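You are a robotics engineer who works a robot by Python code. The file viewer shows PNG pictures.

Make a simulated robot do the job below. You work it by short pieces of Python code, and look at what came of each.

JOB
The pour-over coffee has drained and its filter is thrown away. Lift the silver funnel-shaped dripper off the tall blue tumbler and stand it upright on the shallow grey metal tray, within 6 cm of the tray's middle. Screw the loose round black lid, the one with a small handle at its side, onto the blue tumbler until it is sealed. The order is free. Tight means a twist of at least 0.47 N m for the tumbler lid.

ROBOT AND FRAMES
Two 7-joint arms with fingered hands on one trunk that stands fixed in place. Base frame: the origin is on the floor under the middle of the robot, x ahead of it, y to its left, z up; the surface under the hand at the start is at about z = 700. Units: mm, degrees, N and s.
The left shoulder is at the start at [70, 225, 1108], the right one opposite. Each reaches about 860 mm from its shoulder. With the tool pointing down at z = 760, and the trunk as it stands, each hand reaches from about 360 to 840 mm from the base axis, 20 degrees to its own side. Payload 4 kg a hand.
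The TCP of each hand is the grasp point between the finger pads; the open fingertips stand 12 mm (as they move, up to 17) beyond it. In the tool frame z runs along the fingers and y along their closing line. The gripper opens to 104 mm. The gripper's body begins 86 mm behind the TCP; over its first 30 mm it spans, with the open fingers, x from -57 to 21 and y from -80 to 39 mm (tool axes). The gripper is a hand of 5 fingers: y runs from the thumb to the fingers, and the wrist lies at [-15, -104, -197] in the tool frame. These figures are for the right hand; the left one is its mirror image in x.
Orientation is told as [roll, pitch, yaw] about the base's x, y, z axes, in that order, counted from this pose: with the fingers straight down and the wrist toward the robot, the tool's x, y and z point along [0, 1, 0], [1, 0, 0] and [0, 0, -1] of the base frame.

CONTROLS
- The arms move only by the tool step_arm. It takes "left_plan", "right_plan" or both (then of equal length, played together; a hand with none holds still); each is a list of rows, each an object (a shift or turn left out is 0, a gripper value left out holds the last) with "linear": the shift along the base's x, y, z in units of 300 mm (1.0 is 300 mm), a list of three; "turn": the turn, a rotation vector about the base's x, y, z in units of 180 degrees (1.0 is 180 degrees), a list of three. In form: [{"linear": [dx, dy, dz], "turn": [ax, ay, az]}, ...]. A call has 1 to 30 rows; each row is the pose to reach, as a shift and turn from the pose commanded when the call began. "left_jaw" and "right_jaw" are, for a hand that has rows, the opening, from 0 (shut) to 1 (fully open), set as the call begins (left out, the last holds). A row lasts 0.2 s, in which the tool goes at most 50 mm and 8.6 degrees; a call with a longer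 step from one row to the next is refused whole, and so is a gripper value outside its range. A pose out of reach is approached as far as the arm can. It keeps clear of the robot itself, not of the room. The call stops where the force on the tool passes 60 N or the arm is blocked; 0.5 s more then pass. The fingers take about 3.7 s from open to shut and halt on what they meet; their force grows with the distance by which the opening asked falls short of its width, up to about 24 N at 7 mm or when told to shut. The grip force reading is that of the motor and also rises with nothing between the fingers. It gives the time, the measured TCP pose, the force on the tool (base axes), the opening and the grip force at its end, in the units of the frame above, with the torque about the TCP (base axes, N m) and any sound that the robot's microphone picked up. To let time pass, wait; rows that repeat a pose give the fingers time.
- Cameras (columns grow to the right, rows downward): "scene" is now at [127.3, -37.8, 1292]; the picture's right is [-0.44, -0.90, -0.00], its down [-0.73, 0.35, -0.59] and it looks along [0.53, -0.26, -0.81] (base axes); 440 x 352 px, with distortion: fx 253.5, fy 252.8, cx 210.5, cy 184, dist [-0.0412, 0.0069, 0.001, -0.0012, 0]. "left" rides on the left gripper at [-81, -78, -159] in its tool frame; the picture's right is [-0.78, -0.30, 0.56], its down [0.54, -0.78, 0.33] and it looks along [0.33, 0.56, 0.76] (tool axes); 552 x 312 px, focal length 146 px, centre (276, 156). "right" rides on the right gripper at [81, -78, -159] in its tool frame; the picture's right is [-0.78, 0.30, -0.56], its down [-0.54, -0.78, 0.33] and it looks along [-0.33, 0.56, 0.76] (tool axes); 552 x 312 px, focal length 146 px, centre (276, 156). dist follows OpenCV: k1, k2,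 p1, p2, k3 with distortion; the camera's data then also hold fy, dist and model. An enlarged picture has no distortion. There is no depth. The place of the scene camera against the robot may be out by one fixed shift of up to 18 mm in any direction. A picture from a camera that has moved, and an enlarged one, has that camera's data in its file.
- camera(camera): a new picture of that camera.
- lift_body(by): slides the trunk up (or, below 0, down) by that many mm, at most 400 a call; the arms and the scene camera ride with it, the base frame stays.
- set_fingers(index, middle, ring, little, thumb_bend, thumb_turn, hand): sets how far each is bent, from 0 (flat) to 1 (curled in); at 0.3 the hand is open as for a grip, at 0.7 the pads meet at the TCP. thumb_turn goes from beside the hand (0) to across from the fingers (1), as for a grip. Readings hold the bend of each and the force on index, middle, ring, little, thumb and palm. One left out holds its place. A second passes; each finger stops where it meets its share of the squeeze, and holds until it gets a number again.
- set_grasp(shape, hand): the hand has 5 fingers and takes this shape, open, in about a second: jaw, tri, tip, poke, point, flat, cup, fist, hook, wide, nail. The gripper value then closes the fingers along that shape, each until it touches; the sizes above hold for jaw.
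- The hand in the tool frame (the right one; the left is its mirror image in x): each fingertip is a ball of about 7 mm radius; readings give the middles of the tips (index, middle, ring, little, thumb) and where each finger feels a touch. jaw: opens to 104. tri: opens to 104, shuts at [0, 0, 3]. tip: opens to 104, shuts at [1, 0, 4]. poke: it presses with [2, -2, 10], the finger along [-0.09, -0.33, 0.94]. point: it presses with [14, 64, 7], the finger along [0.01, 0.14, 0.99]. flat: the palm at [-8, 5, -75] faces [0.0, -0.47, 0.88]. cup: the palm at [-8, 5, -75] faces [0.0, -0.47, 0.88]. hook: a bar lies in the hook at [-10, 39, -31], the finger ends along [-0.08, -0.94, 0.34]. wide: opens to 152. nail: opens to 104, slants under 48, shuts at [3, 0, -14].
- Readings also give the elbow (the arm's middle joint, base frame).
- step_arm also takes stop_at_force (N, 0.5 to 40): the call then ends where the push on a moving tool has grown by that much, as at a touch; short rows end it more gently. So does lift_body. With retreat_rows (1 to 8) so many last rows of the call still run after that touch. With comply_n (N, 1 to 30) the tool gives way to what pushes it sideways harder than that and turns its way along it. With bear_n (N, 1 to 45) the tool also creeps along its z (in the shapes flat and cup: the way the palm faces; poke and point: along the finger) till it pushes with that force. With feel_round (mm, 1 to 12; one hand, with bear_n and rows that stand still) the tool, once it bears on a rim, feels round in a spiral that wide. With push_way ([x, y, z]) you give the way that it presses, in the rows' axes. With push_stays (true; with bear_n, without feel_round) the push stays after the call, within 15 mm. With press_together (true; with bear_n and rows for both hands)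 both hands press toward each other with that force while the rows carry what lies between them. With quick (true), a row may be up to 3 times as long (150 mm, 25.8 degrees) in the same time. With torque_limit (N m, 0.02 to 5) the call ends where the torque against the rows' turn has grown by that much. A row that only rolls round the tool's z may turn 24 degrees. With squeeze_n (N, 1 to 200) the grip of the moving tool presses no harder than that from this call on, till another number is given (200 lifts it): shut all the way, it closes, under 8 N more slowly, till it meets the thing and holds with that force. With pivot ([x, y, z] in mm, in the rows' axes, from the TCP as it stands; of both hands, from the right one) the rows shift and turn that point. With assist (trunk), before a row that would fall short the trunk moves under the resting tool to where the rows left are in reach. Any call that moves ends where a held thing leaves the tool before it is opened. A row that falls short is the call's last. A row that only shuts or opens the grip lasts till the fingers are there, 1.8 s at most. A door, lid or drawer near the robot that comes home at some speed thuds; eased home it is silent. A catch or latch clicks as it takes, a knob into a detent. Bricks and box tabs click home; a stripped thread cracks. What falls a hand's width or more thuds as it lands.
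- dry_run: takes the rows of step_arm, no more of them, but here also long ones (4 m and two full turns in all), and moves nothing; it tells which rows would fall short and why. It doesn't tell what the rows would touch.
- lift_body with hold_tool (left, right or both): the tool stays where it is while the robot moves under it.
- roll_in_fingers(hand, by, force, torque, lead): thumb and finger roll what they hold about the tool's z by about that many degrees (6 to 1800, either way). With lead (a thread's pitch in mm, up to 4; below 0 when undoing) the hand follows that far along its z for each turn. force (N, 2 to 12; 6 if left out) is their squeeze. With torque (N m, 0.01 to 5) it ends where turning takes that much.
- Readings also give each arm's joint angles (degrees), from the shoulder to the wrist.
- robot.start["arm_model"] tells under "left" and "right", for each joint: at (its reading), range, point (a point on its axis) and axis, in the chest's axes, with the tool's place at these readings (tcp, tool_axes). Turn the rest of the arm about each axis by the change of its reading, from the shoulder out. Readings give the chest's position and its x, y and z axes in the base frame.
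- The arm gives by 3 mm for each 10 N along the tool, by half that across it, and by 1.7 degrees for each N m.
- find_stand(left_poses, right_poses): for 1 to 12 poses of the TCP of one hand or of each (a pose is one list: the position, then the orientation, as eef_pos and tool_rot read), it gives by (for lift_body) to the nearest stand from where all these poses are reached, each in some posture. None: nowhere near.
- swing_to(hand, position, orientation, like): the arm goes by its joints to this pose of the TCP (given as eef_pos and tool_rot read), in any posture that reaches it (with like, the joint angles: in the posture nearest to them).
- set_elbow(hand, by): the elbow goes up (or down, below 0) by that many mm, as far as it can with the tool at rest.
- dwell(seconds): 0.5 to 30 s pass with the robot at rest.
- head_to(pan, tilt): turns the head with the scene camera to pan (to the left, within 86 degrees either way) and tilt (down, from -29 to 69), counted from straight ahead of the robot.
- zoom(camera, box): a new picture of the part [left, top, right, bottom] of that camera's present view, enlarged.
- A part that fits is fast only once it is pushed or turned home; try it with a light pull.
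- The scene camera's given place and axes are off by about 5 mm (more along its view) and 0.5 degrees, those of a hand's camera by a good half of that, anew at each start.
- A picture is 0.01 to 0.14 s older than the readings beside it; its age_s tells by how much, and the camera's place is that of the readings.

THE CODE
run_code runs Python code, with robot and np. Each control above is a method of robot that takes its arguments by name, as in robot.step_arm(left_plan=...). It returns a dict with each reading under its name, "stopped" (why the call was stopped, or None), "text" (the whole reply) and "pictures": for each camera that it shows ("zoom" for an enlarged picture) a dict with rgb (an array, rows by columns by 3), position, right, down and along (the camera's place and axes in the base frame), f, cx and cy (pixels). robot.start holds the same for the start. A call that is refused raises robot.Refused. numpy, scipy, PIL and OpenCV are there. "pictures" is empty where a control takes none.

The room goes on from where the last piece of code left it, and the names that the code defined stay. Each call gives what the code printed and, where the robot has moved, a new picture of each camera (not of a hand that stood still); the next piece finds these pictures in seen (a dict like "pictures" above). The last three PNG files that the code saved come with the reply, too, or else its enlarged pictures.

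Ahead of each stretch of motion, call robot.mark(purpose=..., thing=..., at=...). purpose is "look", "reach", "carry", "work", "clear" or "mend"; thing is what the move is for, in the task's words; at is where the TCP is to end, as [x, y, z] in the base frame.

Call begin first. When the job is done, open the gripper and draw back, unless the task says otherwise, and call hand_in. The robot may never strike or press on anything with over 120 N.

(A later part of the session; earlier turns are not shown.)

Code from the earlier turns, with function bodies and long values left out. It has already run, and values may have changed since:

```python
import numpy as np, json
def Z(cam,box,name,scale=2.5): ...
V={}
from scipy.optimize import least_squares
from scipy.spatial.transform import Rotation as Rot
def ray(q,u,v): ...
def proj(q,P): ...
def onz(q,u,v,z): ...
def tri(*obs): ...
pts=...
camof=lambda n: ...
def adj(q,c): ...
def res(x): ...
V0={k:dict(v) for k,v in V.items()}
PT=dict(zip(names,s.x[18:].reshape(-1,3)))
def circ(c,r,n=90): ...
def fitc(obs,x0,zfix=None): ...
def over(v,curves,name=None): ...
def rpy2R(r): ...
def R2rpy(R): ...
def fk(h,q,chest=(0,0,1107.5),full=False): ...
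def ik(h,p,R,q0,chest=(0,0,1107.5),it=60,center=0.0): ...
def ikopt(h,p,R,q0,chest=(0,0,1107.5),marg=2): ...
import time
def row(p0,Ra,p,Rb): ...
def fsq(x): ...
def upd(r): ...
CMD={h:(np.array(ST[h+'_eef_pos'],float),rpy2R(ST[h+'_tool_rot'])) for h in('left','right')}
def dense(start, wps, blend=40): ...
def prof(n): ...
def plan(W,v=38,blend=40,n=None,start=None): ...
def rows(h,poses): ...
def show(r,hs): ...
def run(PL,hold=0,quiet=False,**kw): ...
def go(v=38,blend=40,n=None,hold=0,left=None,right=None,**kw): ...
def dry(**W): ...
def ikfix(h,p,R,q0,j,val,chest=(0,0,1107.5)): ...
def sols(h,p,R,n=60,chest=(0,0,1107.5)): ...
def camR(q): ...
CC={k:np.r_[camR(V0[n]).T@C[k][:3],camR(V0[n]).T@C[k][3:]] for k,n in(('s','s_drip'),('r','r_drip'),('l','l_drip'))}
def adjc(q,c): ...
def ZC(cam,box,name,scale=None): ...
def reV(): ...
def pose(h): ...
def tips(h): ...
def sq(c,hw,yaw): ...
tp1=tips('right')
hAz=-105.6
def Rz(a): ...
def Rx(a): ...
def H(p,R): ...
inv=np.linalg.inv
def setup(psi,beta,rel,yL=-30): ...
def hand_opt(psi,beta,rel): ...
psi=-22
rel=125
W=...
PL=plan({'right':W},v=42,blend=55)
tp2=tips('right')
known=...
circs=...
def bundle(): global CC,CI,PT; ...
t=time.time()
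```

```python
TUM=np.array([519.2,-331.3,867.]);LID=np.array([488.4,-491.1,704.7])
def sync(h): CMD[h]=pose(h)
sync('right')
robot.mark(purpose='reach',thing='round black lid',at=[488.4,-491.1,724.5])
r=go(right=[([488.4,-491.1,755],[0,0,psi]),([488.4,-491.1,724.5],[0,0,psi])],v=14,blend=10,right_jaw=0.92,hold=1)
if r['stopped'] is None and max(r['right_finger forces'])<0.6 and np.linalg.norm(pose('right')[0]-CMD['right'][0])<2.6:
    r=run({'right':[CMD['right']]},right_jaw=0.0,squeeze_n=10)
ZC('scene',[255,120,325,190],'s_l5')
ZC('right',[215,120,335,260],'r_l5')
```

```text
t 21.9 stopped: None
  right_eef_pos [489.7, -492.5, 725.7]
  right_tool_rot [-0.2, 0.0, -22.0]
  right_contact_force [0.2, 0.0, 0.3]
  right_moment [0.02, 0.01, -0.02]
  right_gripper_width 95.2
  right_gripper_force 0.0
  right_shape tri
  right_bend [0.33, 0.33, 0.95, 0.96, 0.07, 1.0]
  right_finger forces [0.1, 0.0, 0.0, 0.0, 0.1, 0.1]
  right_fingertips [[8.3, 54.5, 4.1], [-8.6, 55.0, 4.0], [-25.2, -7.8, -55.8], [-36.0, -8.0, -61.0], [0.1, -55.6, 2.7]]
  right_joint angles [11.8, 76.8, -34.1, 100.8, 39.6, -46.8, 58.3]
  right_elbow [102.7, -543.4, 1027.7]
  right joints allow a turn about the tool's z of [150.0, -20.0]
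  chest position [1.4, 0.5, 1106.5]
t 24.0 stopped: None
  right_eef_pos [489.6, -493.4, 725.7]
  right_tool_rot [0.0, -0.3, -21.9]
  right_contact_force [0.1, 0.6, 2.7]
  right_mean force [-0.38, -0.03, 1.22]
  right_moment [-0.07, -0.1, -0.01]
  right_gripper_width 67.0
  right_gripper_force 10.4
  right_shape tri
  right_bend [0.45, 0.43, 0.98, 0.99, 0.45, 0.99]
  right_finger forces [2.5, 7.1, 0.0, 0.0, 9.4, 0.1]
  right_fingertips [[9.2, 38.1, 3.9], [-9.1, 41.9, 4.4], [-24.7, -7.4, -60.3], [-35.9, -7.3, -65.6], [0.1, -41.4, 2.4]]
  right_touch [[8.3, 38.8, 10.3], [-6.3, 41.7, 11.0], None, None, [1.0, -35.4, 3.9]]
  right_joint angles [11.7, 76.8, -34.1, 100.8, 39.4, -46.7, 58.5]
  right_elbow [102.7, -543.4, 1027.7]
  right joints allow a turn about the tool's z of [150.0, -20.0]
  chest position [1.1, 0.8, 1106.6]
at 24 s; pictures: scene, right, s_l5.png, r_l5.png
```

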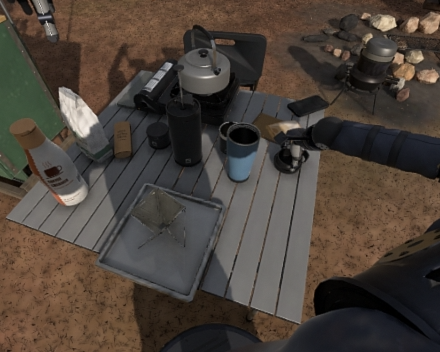

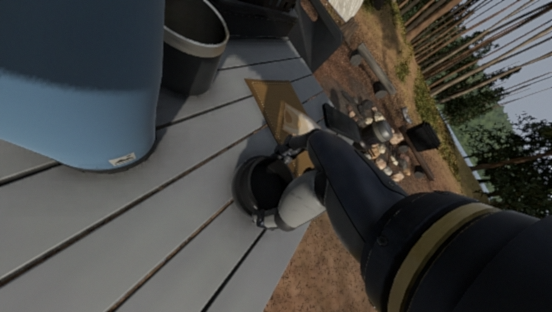

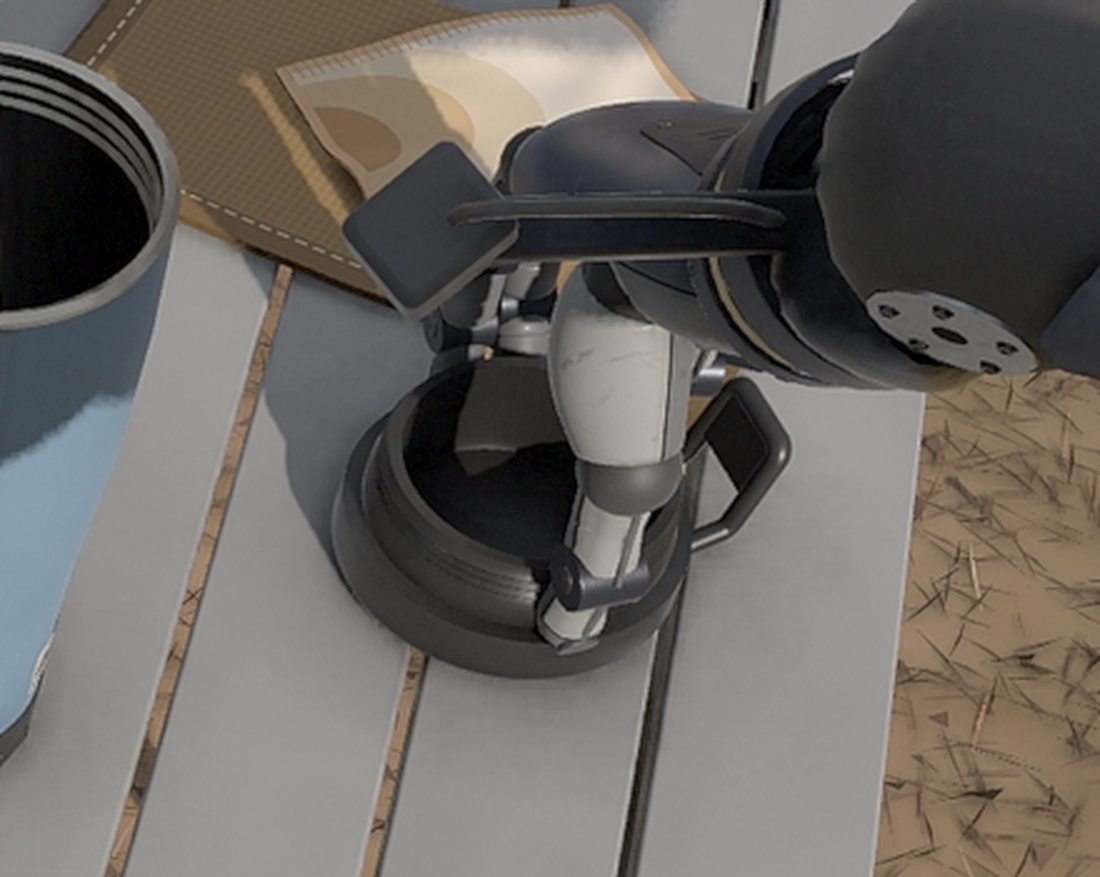

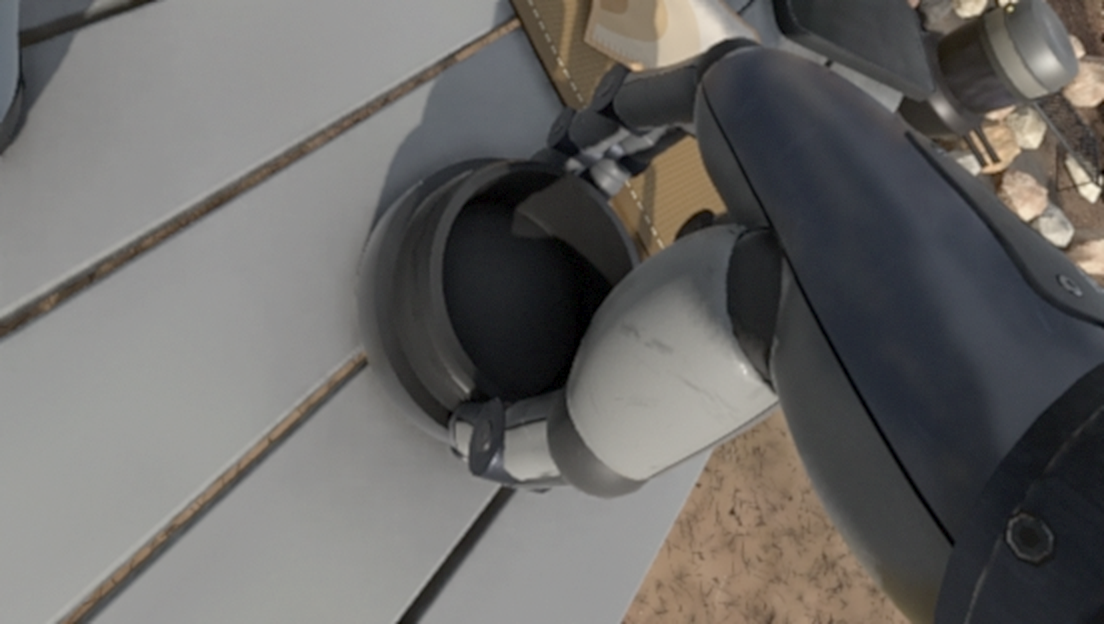

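```python
sync('right');TRg=H(*pose('right'))
print('bottle',onz(robot.start['pictures']['scene'],70,193,690),'bag',onz(robot.start['pictures']['scene'],98,150,690))
def setup(psi,beta,rel,yL=-30):
    Lid0=H(LID,Rz(hAz)@Rx(180));R_L=inv(TRg)@Lid0;R_L[:2,3]=[0.3,-0.3]
    Lid1=H(TUM+[0,0,10],Rz(yL+rel));Rl=rpy2R([-beta,0,yL]);TL=H(Lid1[:3,3]-3.3*Rl[:,2],Rl)
    return R_L,inv(TL)@Lid1,TRg,TL
R_L,L_L,_,TL=setup(psi,30,rel);print(R_L)
for p,o in(([474,-130,1007],[103,27,9]),([460,-110,1010],[115,25,10]),([460,-110,1010],[120,25,0]),([460,-110,1020],[115,25,25]),([460,-110,1030],[125,20,20])):
    TR=H(p,rpy2R(o));T=TR@R_L@inv(L_L)
    q,e,a,P=ikopt('right',TR[:3,3],TR[:3,:3],np.array([8,45,-10,121,100,-50,78.]));print(o,'R',np.round(q),round(e,1),np.round(P[3]),np.round(P[5]))
    q,e,a,P=ikopt('left',T[:3,3],T[:3,:3],np.array([40,5,-55,100,60,-20,70.]));print('    L',np.round(q),round(e,1),np.round(P[3]),np.round(P[5]),np.round(R2rpy(T[:3,:3])))
for b in(22,26,30,34):
    print(b,[(y,dry(left=[([460,-100,1010],[-100,-10,0]),([500,-250,950],[-50,0,-20]),(TUM+[3,-9,45],[-b,0,y]),(TUM+[3,-9,10],[-b,0,y])],right=[([400,-520,1000],[0,0,0])]*4).split('\n')[0][:44]) for y in(-45,-38,-30,-20)])
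```

```text
bottle [669.55 149.75 690.  ] bag [806.54  41.69 690.  ]
[[-0.99 -0.11 -0.    0.3 ]
 [ 0.11 -0.99 -0.01 -0.3 ]
 [ 0.   -0.01  1.   20.99]
 [ 0.    0.    0.    1.  ]]
[103, 27, 9] R [  9.  44.  -5. 121. 100. -46.  76.] 0.0 [ 127. -452.  875.] [ 385. -335. 1002.]
    L [ 24.  19. -49. 110.  55.   2.  66.] 0.0 [212. 316. 823.] [387.  76. 913.] [-108.  -13.    0.]
[115, 25, 10] R [  1.  37.  -5. 126.  97. -37.  77.] 0.0 [  97. -420.  842.] [ 356. -303.  966.]
    L [ 28.  25. -46. 117.  58. -12.  67.] 0.0 [224. 352. 844.] [390. 116. 957.] [-97. -13.  -6.]
[120, 25, 0] R [ -6.  25.  -2. 132.  74. -33.  90.] 0.0 [  59. -363.  808.] [ 318. -273.  953.]
    L [ 29.  19. -35. 109.  93. -33.  34.] 0.0 [237. 320. 838.] [439. 129. 976.] [-92. -12. -19.]
[115, 25, 25] R [ 11.  35.  -6. 115. 113. -54.  67.] 0.0 [ 143. -412.  845.] [ 410. -324.  976.]
    L [  8.   4. -31. 126.  29. -28.  68.] 0.0 [132. 237. 783.] [334.  90. 967.] [-97. -13.   9.]
[125, 20, 20] R [  4.  27.  -3. 120. 111. -44.  65.] 0.0 [ 108. -376.  816.] [ 380. -302.  948.]
    L [ 25.  17. -36. 125.  38. -35.  76.] 0.0 [219. 309. 825.] [ 367.  113. 1014.] [-86. -15.  -3.]
22 [(-45, 'left hand would fall short: row 3, 4 (row 3:'), (-38, 'left hand would fall short: row 3, 4 (row 3:'), (-30, 'left hand would fall short: row 3, 4 (row 3:'), (-20, 'left hand would fall short: row 3, 4 (row 3:')]
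26 [(-45, 'left hand would fall short: row 3, 4 (row 3:'), (-38, 'left hand would fall short: row 3, 4 (row 3:'), (-30, 'left hand would fall short: row 4 (row 4: th'), (-20, 'left hand would fall short: row 4 (row 4: th')]
30 [(-45, 'left hand would fall short: row 3, 4 (row 3:'), (-38, 'every row is in reach'), (-30, 'every row is in reach'), (-20, 'every row is in reach')]
34 [(-45, 'left hand would fall short: row 3, 4 (row 3:'), (-38, 'every row is in reach'), (-30, 'every row is in reach'), (-20, 'every row is in reach')]
at 24 s; pictures: scene
```

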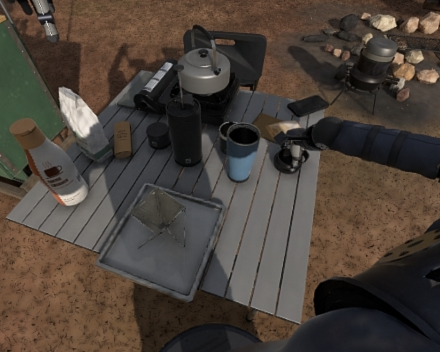

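```python
beta=30;yL=-28
R_L,L_L,_,TL=setup(psi,beta,rel,yL)
TRh=H([470,-110,1030],rpy2R([120,25,10]));TLh=TRh@R_L@inv(L_L)
print(TLh[:3,3],R2rpy(TLh[:3,:3]))
pre=TLh[:3,3]-50*TLh[:3,2]
W={'right':[([486,-495,790],[0,0,psi]),([460,-460,925],[20,5,-15]),([460,-300,1012],[72,18,0]),(TRh[:3,3],TRh[:3,:3])],
   'left':[([540,10,1090],[-46,-6,-5]),(pre,TLh[:3,:3])]}
PL=plan(W,v=40,blend=55)
t=robot.dry_run(right_plan=rows('right',PL['right']+[PL['right'][-1]]),left_plan=rows('left',PL['left']+[(TLh[:3,3],TLh[:3,:3])]))['text'];print(len(PL['right']),t)
if t.startswith('every'):
    robot.mark(purpose='carry',thing='round black lid',at=TRh[:3,3].tolist())
    upd(robot.set_grasp(shape='tri',hand='left'))
    r=run(PL,hold=1)
    ZC('scene',[80,30,230,150],'s_h1')
    ZC('left',[215,120,365,270],'l_h1')
    ZC('right',[215,120,335,260],'r_h1')
```

```text
[ 471.65  -88.26 1039.74] [-92.29 -11.67  -9.48]
22 every row is in reach
left fingertips at the last pose, as now bent (base frame): [[526.0, -100.0, 1057.0], [530.0, -103.0, 1041.0], [535.0, -100.0, 1024.0], [538.0, -82.0, 1008.0], [414.0, -81.0, 1027.0]]
right fingertips at the last pose, as now bent (base frame): [[508.0, -103.0, 1022.0], [503.0, -95.0, 1007.0], [449.0, -154.0, 985.0], [443.0, -153.0, 974.0], [433.0, -113.0, 1049.0]]
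t 30.1 stopped: None
  left_eef_pos [480.7, -38.8, 1037.1]
  left_tool_rot [-92.3, -11.6, -9.5]
  left_contact_force [0.1, 0.5, 0.6]
  left_moment [0.0, 0.03, -0.03]
  left_gripper_width 101.9
  left_gripper_force 0.0
  left_shape tri
  left_bend [0.31, 0.3, 0.95, 0.96, 0.3, 0.97]
  left_finger forces [0.0, 0.0, 0.0, 0.0, 0.0, 0.1]
  left_fingertips [[-9.1, 58.0, 2.7], [9.3, 58.8, 3.9], [24.5, -6.9, -54.4], [37.3, -8.0, -62.5], [0.1, -60.0, 2.5]]
  left_joint angles [19.4, 12.0, -18.9, 117.1, 75.7, -43.5, 43.7]
  left_elbow [191.8, 287.0, 806.9]
  right_eef_pos [469.6, -109.4, 1030.4]
  right_tool_rot [120.6, 25.0, 10.5]
  right_contact_force [0.4, 0.5, -1.1]
  right_moment [0.02, 0.0, 0.01]
  right_gripper_width 66.0
  right_gripper_force 10.0
  right_shape tri
  right_bend [0.45, 0.43, 1.0, 1.0, 0.46, 0.99]
  right_finger forces [2.7, 7.7, 0.0, 0.0, 9.3, 0.1]
  right_fingertips [[8.7, 38.9, 4.1], [-9.1, 41.9, 4.4], [-24.9, -4.1, -66.3], [-37.6, -5.1, -70.7], [0.9, -40.9, 3.9]]
  right_touch [[8.1, 39.0, 10.2], [-5.7, 42.2, 12.1], None, None, [2.4, -35.6, 4.6]]
  right_joint angles [14.0, 58.9, -28.9, 126.0, 139.5, -8.9, 48.3]
  right_elbow [128.9, -504.5, 938.8]
  left joints allow a turn about the tool's z of [190.0, -140.0]
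  right joints allow a turn about the tool's z of [140.0, -90.0]
  chest position [1.5, 0.7, 1106.1]
at 30 s; pictures: scene, right, left, s_h1.png, l_h1.png, r_h1.png
```

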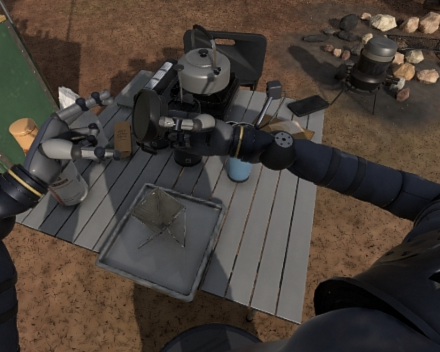

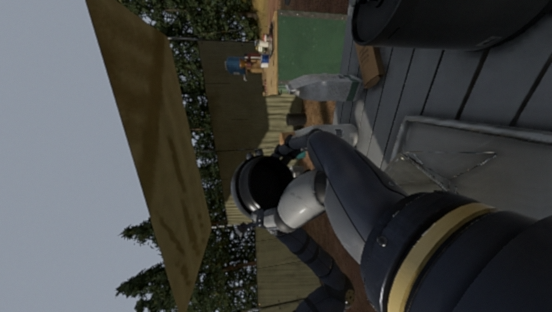

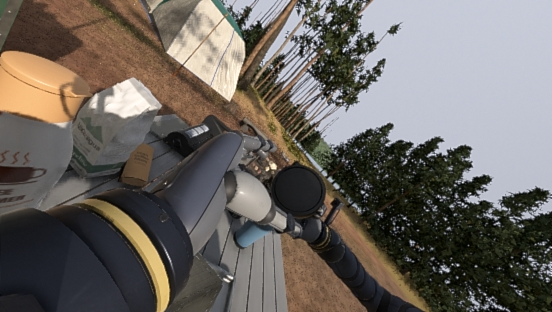

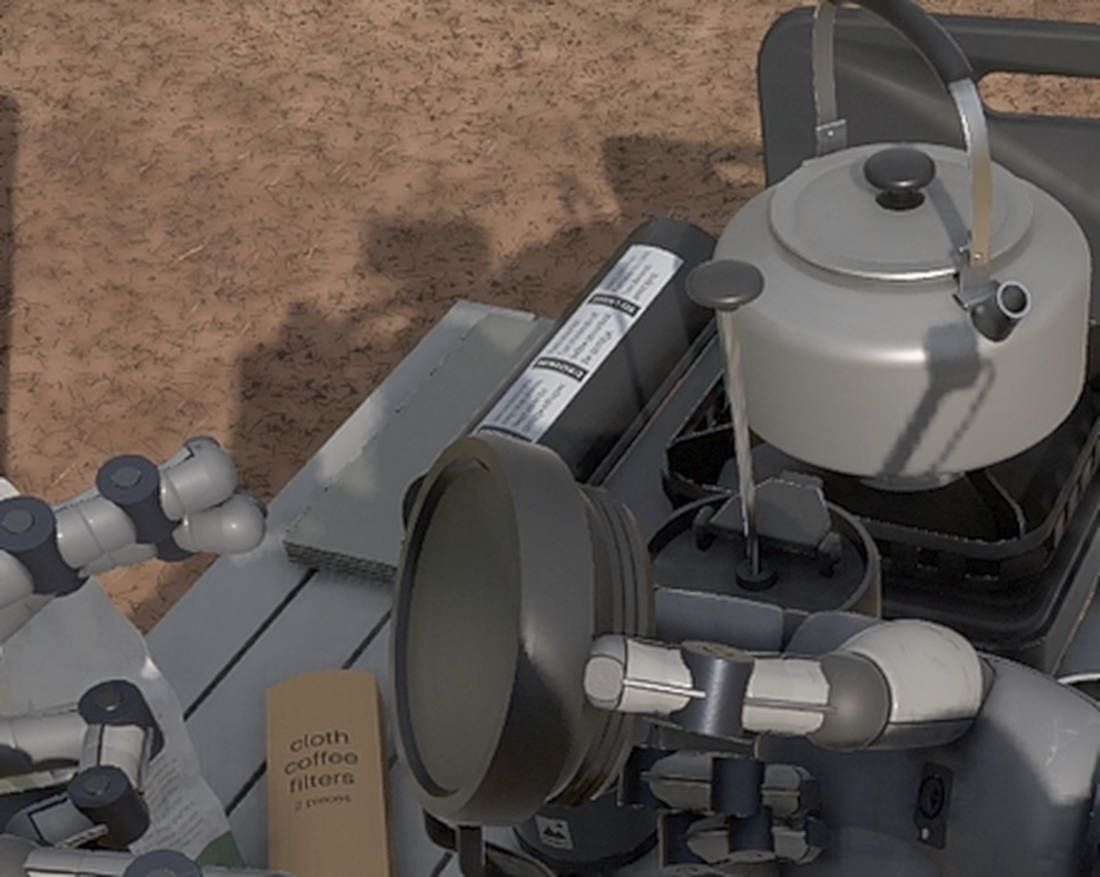

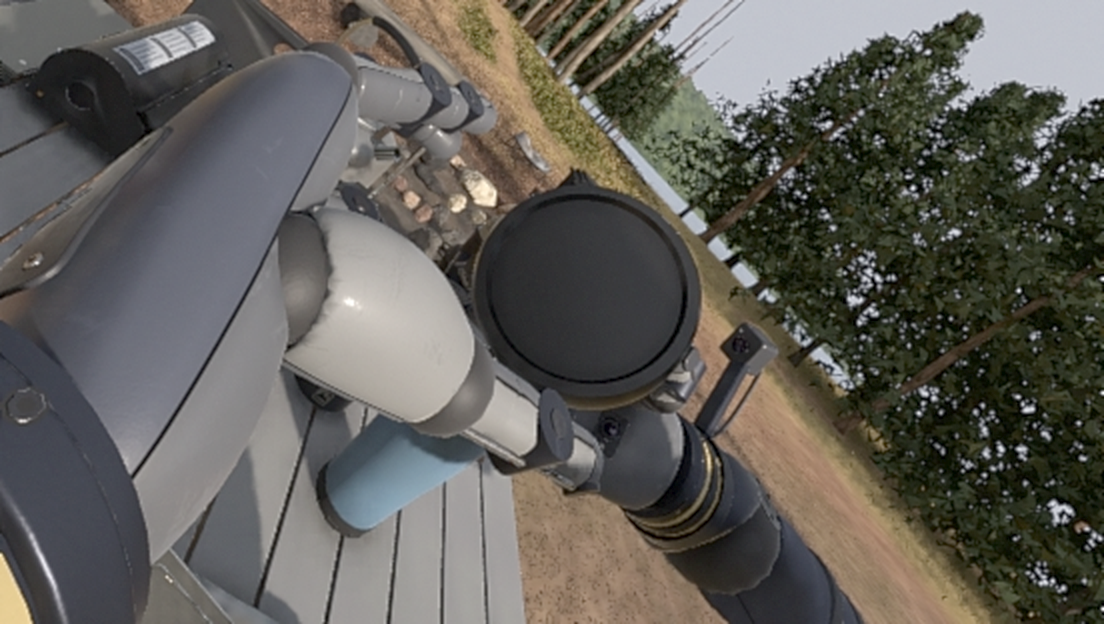

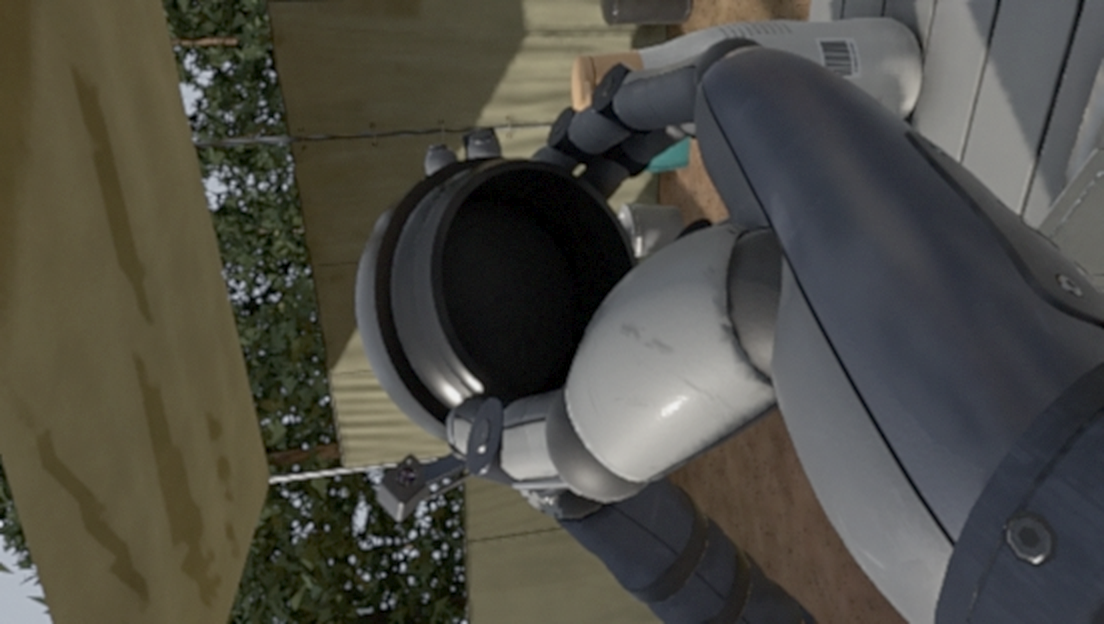

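```python
ZC('scene',[112,82,200,160],'s_h2');ZC('left',[262,155,337,227],'l_h2')
def lidcirc(M,z,r,n=90): c=circ([0,0,z],r,n); return c@M[:3,:3].T+M[:3,3]
M=H(*pose('right'))@R_L
cur=[lidcirc(M,6.6,43.2),lidcirc(M,-6.6,43),lidcirc(M,-26.3,32.3)]+list(tips('left')[[0,1,4]])+list(tips('right')[[4]])
for v in('s_h2','l_h2','r_h1'): over(v,cur)
```

```text
at 30 s; pictures: o_s_h2.png, o_l_h2.png, o_r_h1.png
```

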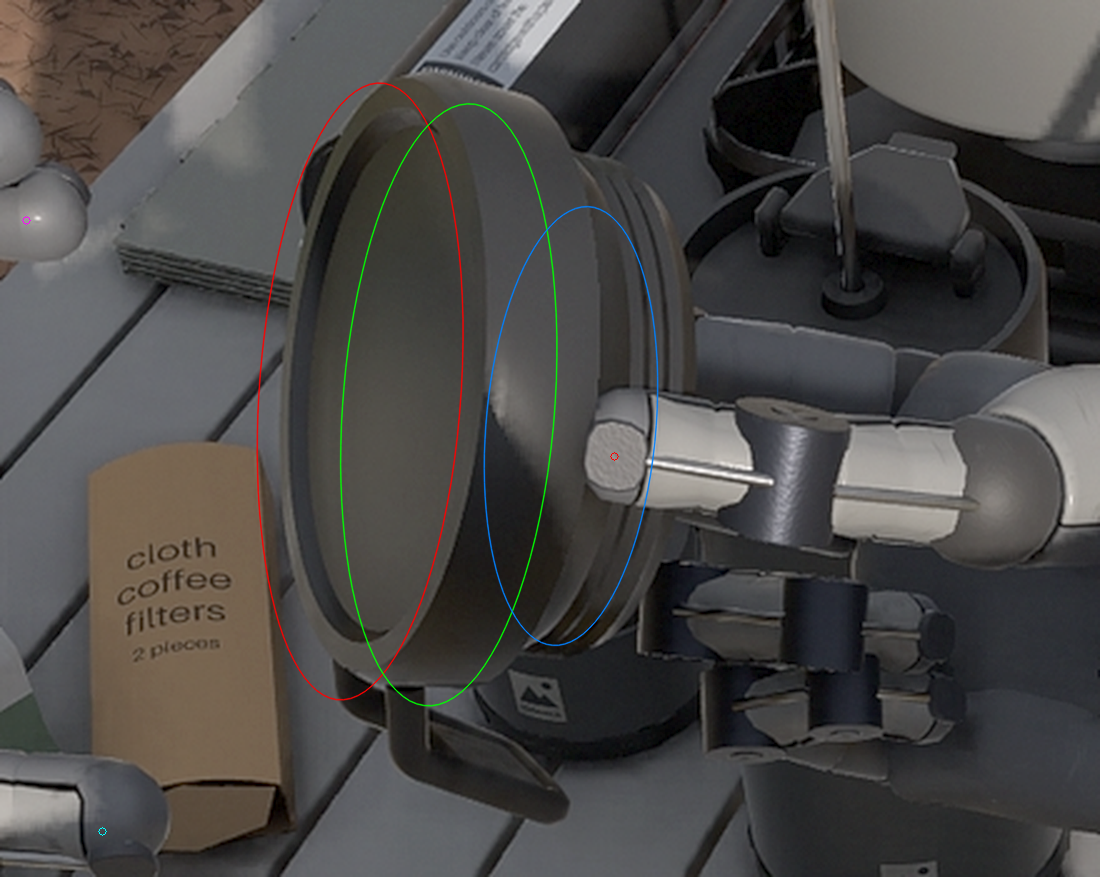

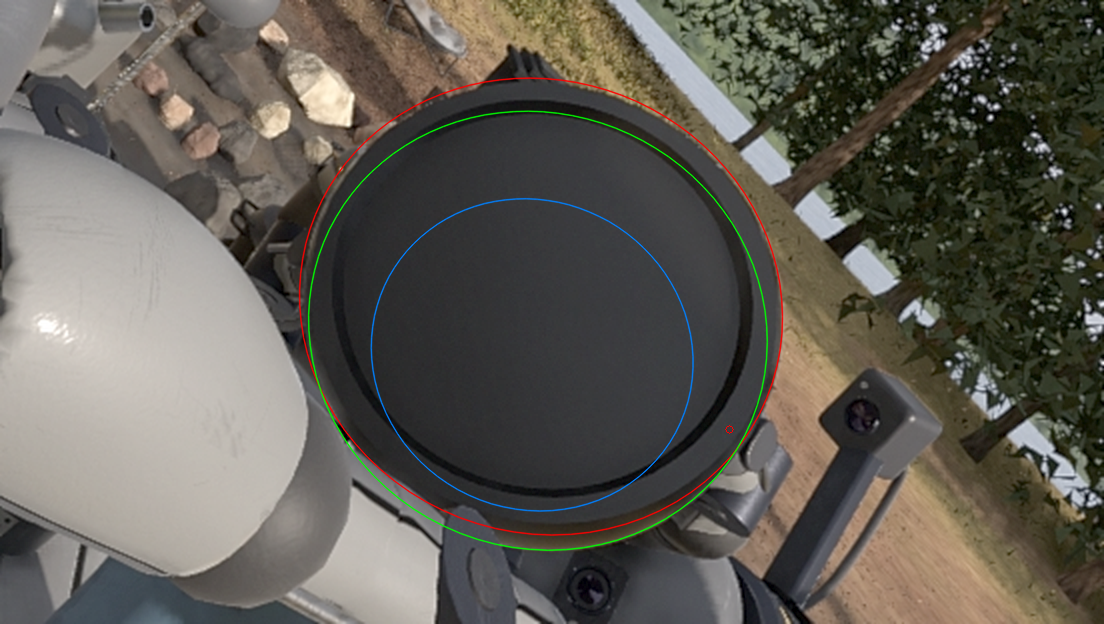

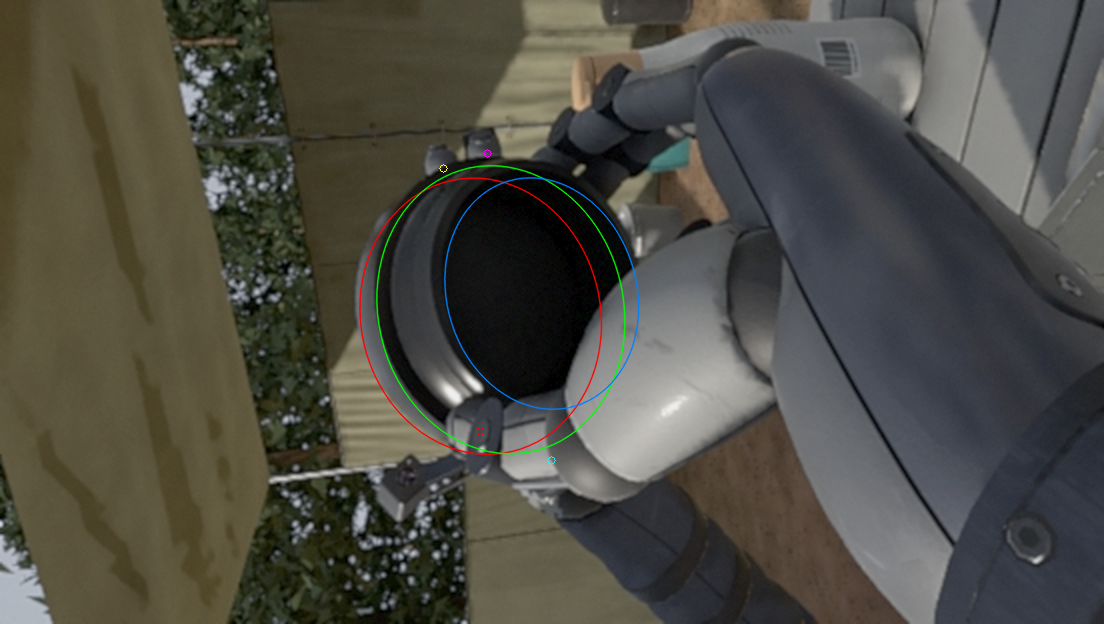

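```python
tl=tips('left');tr=tips('right')
known+=[('s_h1',205,472,tl[0]),('s_h1',236,525,tl[1]),('s_h2',115,815,tl[4]),('s_h2',636,447,tr[4]),
        ('l_h1',478,117,tl[0]),('l_h1',444,141,tl[1]),('l_h1',572,462,tl[4]),('r_h1',440,163,tl[0]),('r_h1',483,147,tl[1])]
bundle()
def onplane(v,u,w,M,z):
    o,d=ray(v,u,w);Mi=inv(M);o=Mi[:3,:3]@o+Mi[:3,3];d=Mi[:3,:3]@d;return o+d*(z-o[2])/d[2]
def cdist(v,L,M,z,r):
    p=proj(v,lidcirc(M,z,r,720));dep=(M[:3,3]-V[v]['position'])@V[v]['along'];out=[]
    for u in L:
        i=np.argmin(((p[:-1]-u)**2).sum(1));t=p[i+1]-p[i];t/=np.linalg.norm(t);e=np.array(u)-p[i];out.append((e[0]*t[1]-e[1]*t[0])*dep/V[v]['f'])
    return out
def dM(M,x): return M@H(x[:3],Rot.from_rotvec(np.radians([x[3],x[4],0])).as_matrix())
rec={'s_h2':[(297,400),(305,290),(335,180),(395,107),(440,140),(462,260),(462,380),(445,510),(410,615),(368,645),(325,595),(301,500)],
     'l_h2':[(332,285),(360,195),(430,125),(530,99),(630,120),(715,190),(753,300),(728,405),(650,475),(555,497),(450,475),(365,395)]}
sh={'s_h2':[(535,100),(570,150),(592,240),(600,340),(570,545),(545,610)],'r_h1':[(375,300),(390,225),(430,177),(390,365),(425,415)]}
pl={'r_h1':[(442,275),(455,215),(490,177),(530,168),(580,183),(615,220),(450,330),(480,378)]}
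def fl(x):
    Mx=dM(M,x);r=[]
    for v,L in rec.items(): r+=cdist(v,L,Mx,x[5]/2,x[6])
    for v,L in sh.items(): r+=cdist(v,L,Mx,-x[5]/2,x[7])
    for v,L in pl.items(): r+=cdist(v,L,Mx,x[8],32.3)
    return r
s=least_squares(fl,[0,0,-2,0,0,15,37.5,43,-25],diff_step=None,x_scale=1.0);print(s.x,np.abs(s.fun).max())
Mf=dM(M,s.x);print('lid in right tool',inv(H(*pose('right')))@Mf)
hb,rr,rs,zp=s.x[5:]
cur=[lidcirc(Mf,hb/2,rr),lidcirc(Mf,-hb/2,rs),lidcirc(Mf,zp,32.3)]+list(tips('left')[[0,1,4]])+list(tips('right')[[4]])
for v in('s_h2','l_h2','r_h1'): over(v,cur)
```

```text
{'s': array([  5.59, -10.16,  -8.84,   0.13,   0.12,   0.27]), 'r': array([ 2.75, -0.2 ,  4.21, -0.01,  0.04,  0.01]), 'l': array([ 0.29, -2.26, -2.71, -0.07, -0.09,  0.04])} 3.643023887596371 0.6038049159925081
{'rim': array([ 519.78, -331.18,  866.19,   38.84]), 'lid': array([ 488.43, -491.67,  730.4 ,   32.4 ])}
[('l', (np.float64(416.0), np.float64(138.0), np.float64(1094.0))), ('l', (np.float64(533.0), np.float64(-92.0), np.float64(1313.0))), ('l', (np.float64(533.0), np.float64(-91.0), np.float64(1313.0))), ('r', (np.float64(242.0), np.float64(-341.0), np.float64(1214.0))), ('r', (np.float64(341.0), np.float64(-22.0), np.float64(952.0))), ('r', (np.float64(404.0), np.float64(-317.0), np.float64(1148.0))), ('r', (np.float64(429.0), np.float64(-299.0), np.float64(1054.0))), ('r', (np.float64(444.0), np.float64(-383.0), np.float64(933.0))), ('s', (np.float64(3.0), np.float64(-1.0), np.float64(26.0)))] [[ 0.39 -0.04  0.    0.    0.02 -0.01]
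 [-0.28  0.06  0.15 -0.   -0.05  0.01]
 [-0.06 -0.16 -0.32 -0.01  0.01  0.01]
 [-0.08 -0.32 -0.08  0.04 -0.03  0.05]
 [-0.16  0.07 -0.08 -0.   -0.02 -0.01]
 [ 0.05 -0.15  0.09 -0.04  0.02 -0.02]
 [ 0.61  0.95  0.07 -0.06  0.05 -0.01]
 [-0.13 -0.23  0.17  0.06 -0.01 -0.02]
 [ 0.02 -0.03 -0.02  0.01  0.01  0.01]]
[ -1.91   0.05  -3.34   1.38   1.15  16.61  37.99  42.61 -27.25] 0.724474271191978
lid in right tool [[-0.99 -0.11 -0.02  2.2 ]
 [ 0.11 -0.99  0.02 -0.54]
 [-0.02  0.02  1.   17.64]
 [ 0.    0.    0.    1.  ]]
at 30 s; pictures: o_s_h2.png, o_l_h2.png, o_r_h1.png
```

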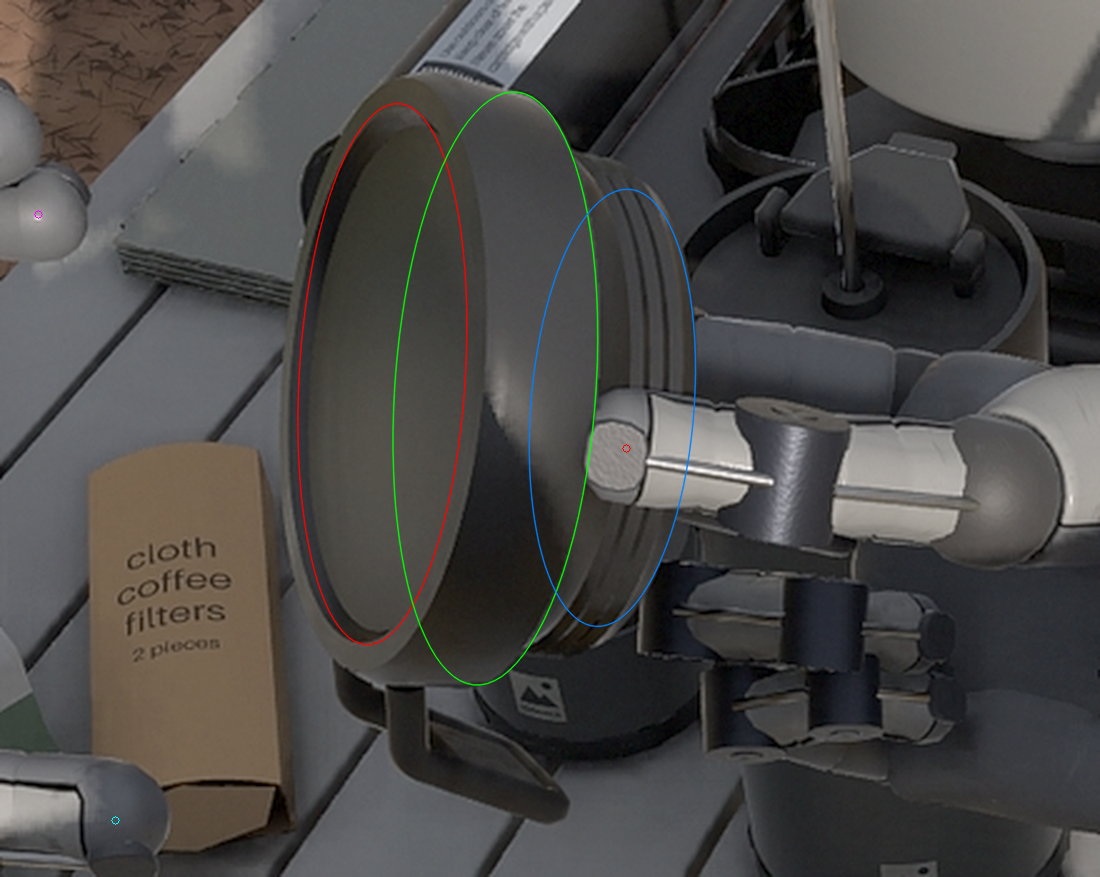

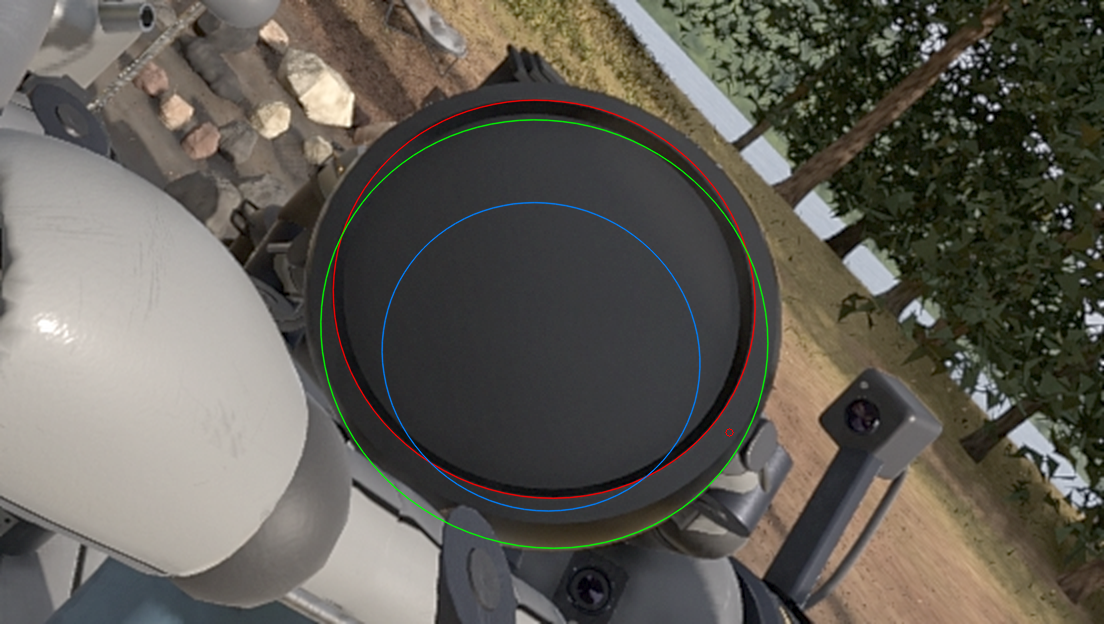

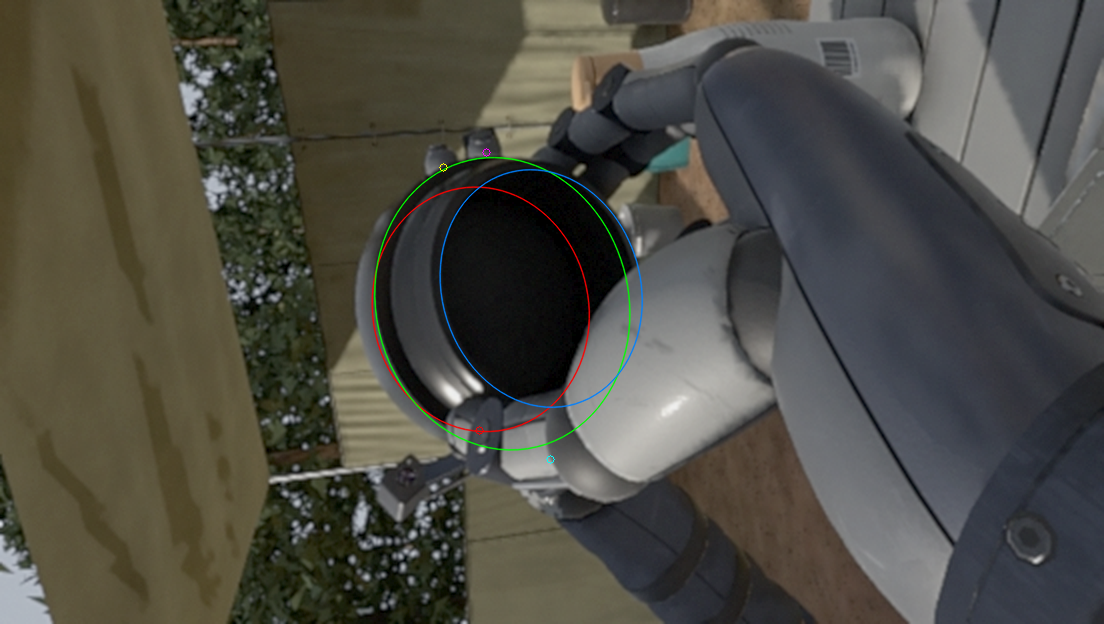

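```python
TUM=np.array([519.7,-331.2,866.4])
Mh=dM(M,[-1.6,0,-2.8,0.7,0.6])
TLh=Mh@inv(L_L);sync('left');sync('right')
tl_=TLh[:3,3]+np.array([[-9,49,4],[9,49,4],[0,-50,3]])@TLh[:3,:3].T
print(np.linalg.norm(tl_[:,None]-tips('right')[None,[0,1,4]],axis=2))
print('tips in lid',(tl_-Mh[:3,3])@Mh[:3,:3])
PL=plan({'left':[(TLh[:3,3],TLh[:3,:3])]},v=14)
t=robot.dry_run(left_plan=rows('left',PL['left']))['text'];print(t)
if t.startswith('every'):
    robot.mark(purpose='reach',thing='round black lid',at=TLh[:3,3].tolist())
    r=run(PL,hold=1)
    print('tips in lid',(tips('left')[[0,1,4]]-Mh[:3,3])@Mh[:3,:3])
    ZC('scene',[100,75,210,175],'s_h3');ZC('left',[235,130,345,250],'l_h3')
```

```text
[[37.26 53.63 84.01]
 [22.   38.76 87.17]
 [87.76 84.02 35.39]]
tips in lid [[-34.78 -35.47   3.89]
 [-22.01 -44.41  -5.11]
 [ 28.8   40.87   0.26]]
every row is in reach
left fingertips at the last pose, as now bent (base frame): [[525.0, -103.0, 1061.0], [529.0, -106.0, 1044.0], [479.0, -38.0, 1012.0], [481.0, -32.0, 1000.0], [413.0, -83.0, 1029.0]]
t 31.6 stopped: None
  left_eef_pos [472.7, -91.3, 1041.4]
  left_tool_rot [-92.6, -11.4, -9.5]
  left_contact_force [-0.1, -0.2, 0.1]
  left_moment [-0.02, 0.01, 0.02]
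  left_gripper_width 101.9
  left_gripper_force 0.2
  left_shape tri
  left_bend [0.31, 0.3, 0.95, 0.96, 0.3, 0.97]
  left_finger forces [0.1, 0.0, 0.1, 0.1, 0.0, 0.1]
  left_fingertips [[-9.1, 58.0, 2.7], [9.3, 58.8, 3.9], [24.5, -6.9, -54.4], [37.3, -8.0, -62.5], [0.1, -60.0, 2.5]]
  left_joint angles [24.0, 12.7, -30.6, 116.4, 65.3, -34.3, 54.2]
  left_elbow [218.0, 286.7, 820.0]
  left joints allow a turn about the tool's z of [10.0, -140.0]
  chest position [1.4, 0.9, 1106.6]
tips in lid [[-40.91 -43.78   5.35]
 [-28.81 -53.24  -4.88]
 [ 33.37  48.26   0.83]]
at 32 s; pictures: scene, left, s_h3.png, l_h3.png
```

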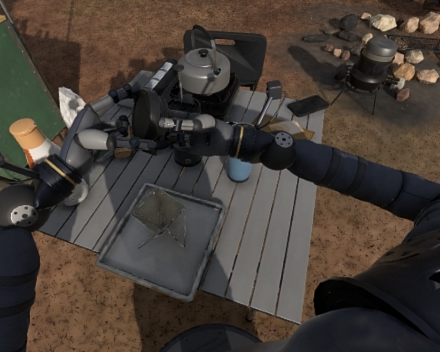

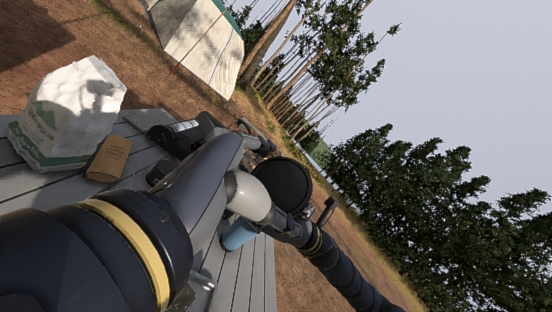

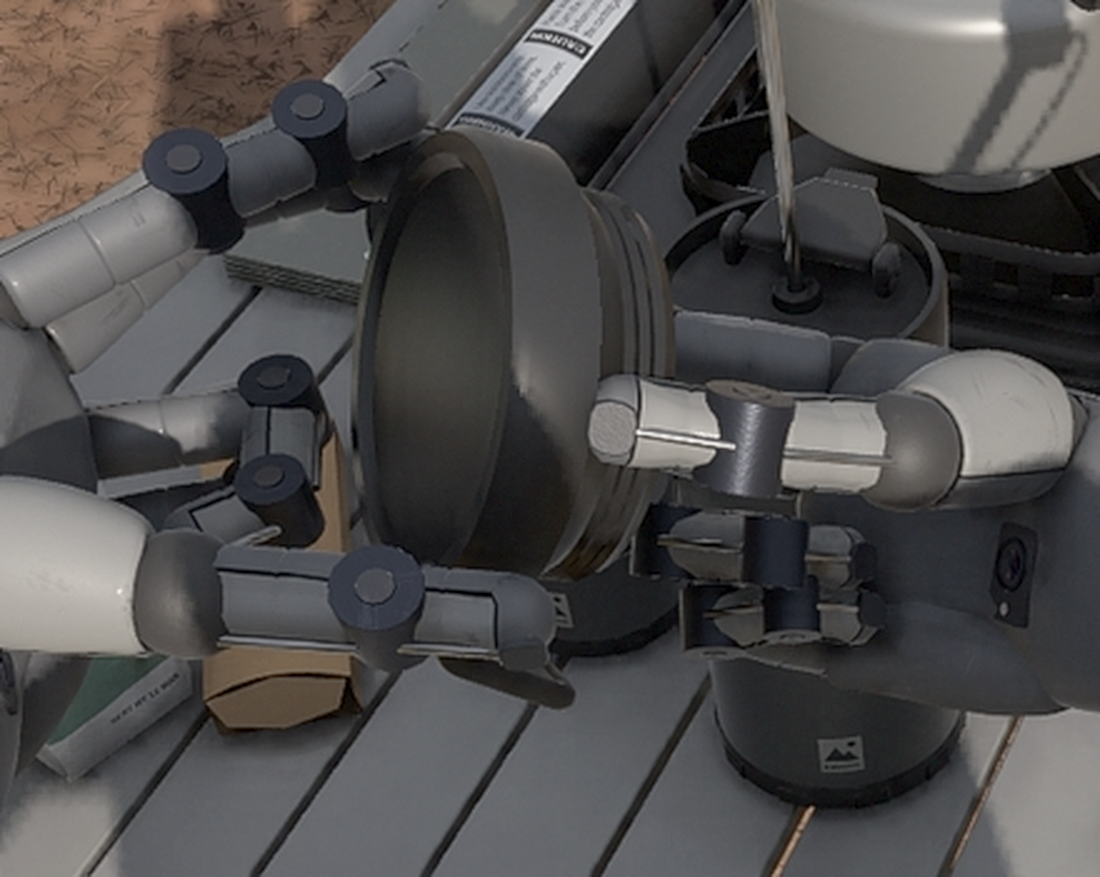

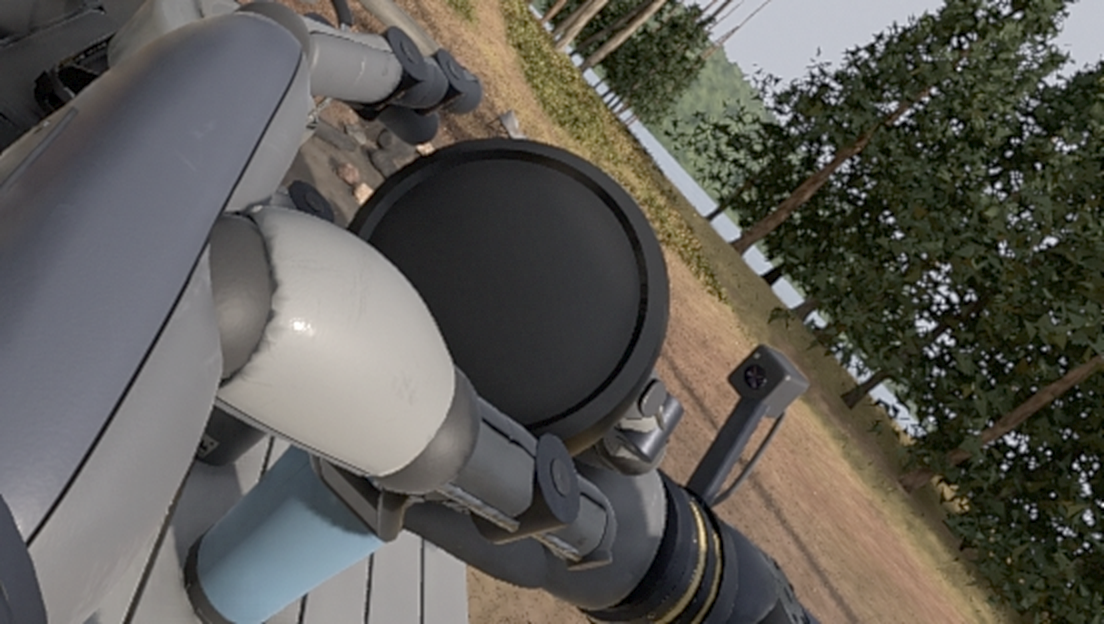

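```python
r=run({'left':[CMD['left']]},left_jaw=0.0,squeeze_n=12,quiet=True);show(r,['left','right'])
print('tips in lid',(tips('left')[[0,1,4]]-Mh[:3,3])@Mh[:3,:3])
ZC('scene',[100,75,210,175],'s_h4');ZC('left',[235,130,345,250],'l_h4')
```

```text
t 33.3 stopped: None
  left_eef_pos [472.3, -91.6, 1041.3]
  left_tool_rot [-92.6, -11.4, -9.5]
  left_contact_force [-1.4, 0.6, -0.5]
  left_mean force [-0.36, -0.13, 0.39]
  left_moment [-0.01, 0.02, 0.03]
  left_gripper_width 81.8
  left_gripper_force 11.8
  left_shape tri
  left_bend [0.4, 0.4, 0.98, 0.99, 0.38, 0.98]
  left_finger forces [4.9, 5.8, 0.0, 0.0, 11.9, 0.0]
  left_fingertips [[-9.6, 46.1, 4.0], [8.4, 46.9, 4.5], [24.9, -6.3, -58.9], [36.1, -8.2, -65.3], [-1.1, -49.4, 3.2]]
  left_touch [[-8.1, 41.9, 2.1], [9.0, 42.3, 4.9], None, None, [-0.8, -43.9, 0.6]]
  left_joint angles [23.9, 12.6, -30.5, 116.4, 65.2, -34.3, 54.2]
  left_elbow [217.1, 288.7, 819.2]
  right_eef_pos [469.7, -109.8, 1030.3]
  right_tool_rot [120.5, 25.0, 10.4]
  right_contact_force [1.6, 0.4, -0.5]
  right_mean force [0.62, 0.22, -0.41]
  right_moment [0.02, 0.02, -0.04]
  right_gripper_width 67.5
  right_gripper_force 9.9
  right_shape tri
  right_bend [0.45, 0.43, 1.0, 1.0, 0.45, 0.99]
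  right_finger forces [3.0, 8.4, 0.0, 0.1, 9.4, 0.1]
  right_fingertips [[8.9, 39.8, 4.1], [-9.1, 41.9, 4.4], [-24.9, -4.1, -66.3], [-37.6, -5.1, -70.7], [0.6, -39.2, 3.4]]
  right_touch [[8.0, 40.0, 10.7], [-4.7, 42.0, 11.8], None, None, [1.4, -36.2, 4.3]]
  right_joint angles [13.9, 59.0, -29.0, 125.9, 139.5, -8.9, 48.2]
  right_elbow [128.9, -504.5, 938.8]
  left joints allow a turn about the tool's z of [10.0, -140.0]
  chest position [1.4, 0.7, 1106.6]
tips in lid [[-34.88 -33.03   4.13]
 [-22.78 -42.49  -5.3 ]
 [ 26.25  40.75   0.49]]
at 33 s; pictures: scene, left, s_h4.png, l_h4.png
```

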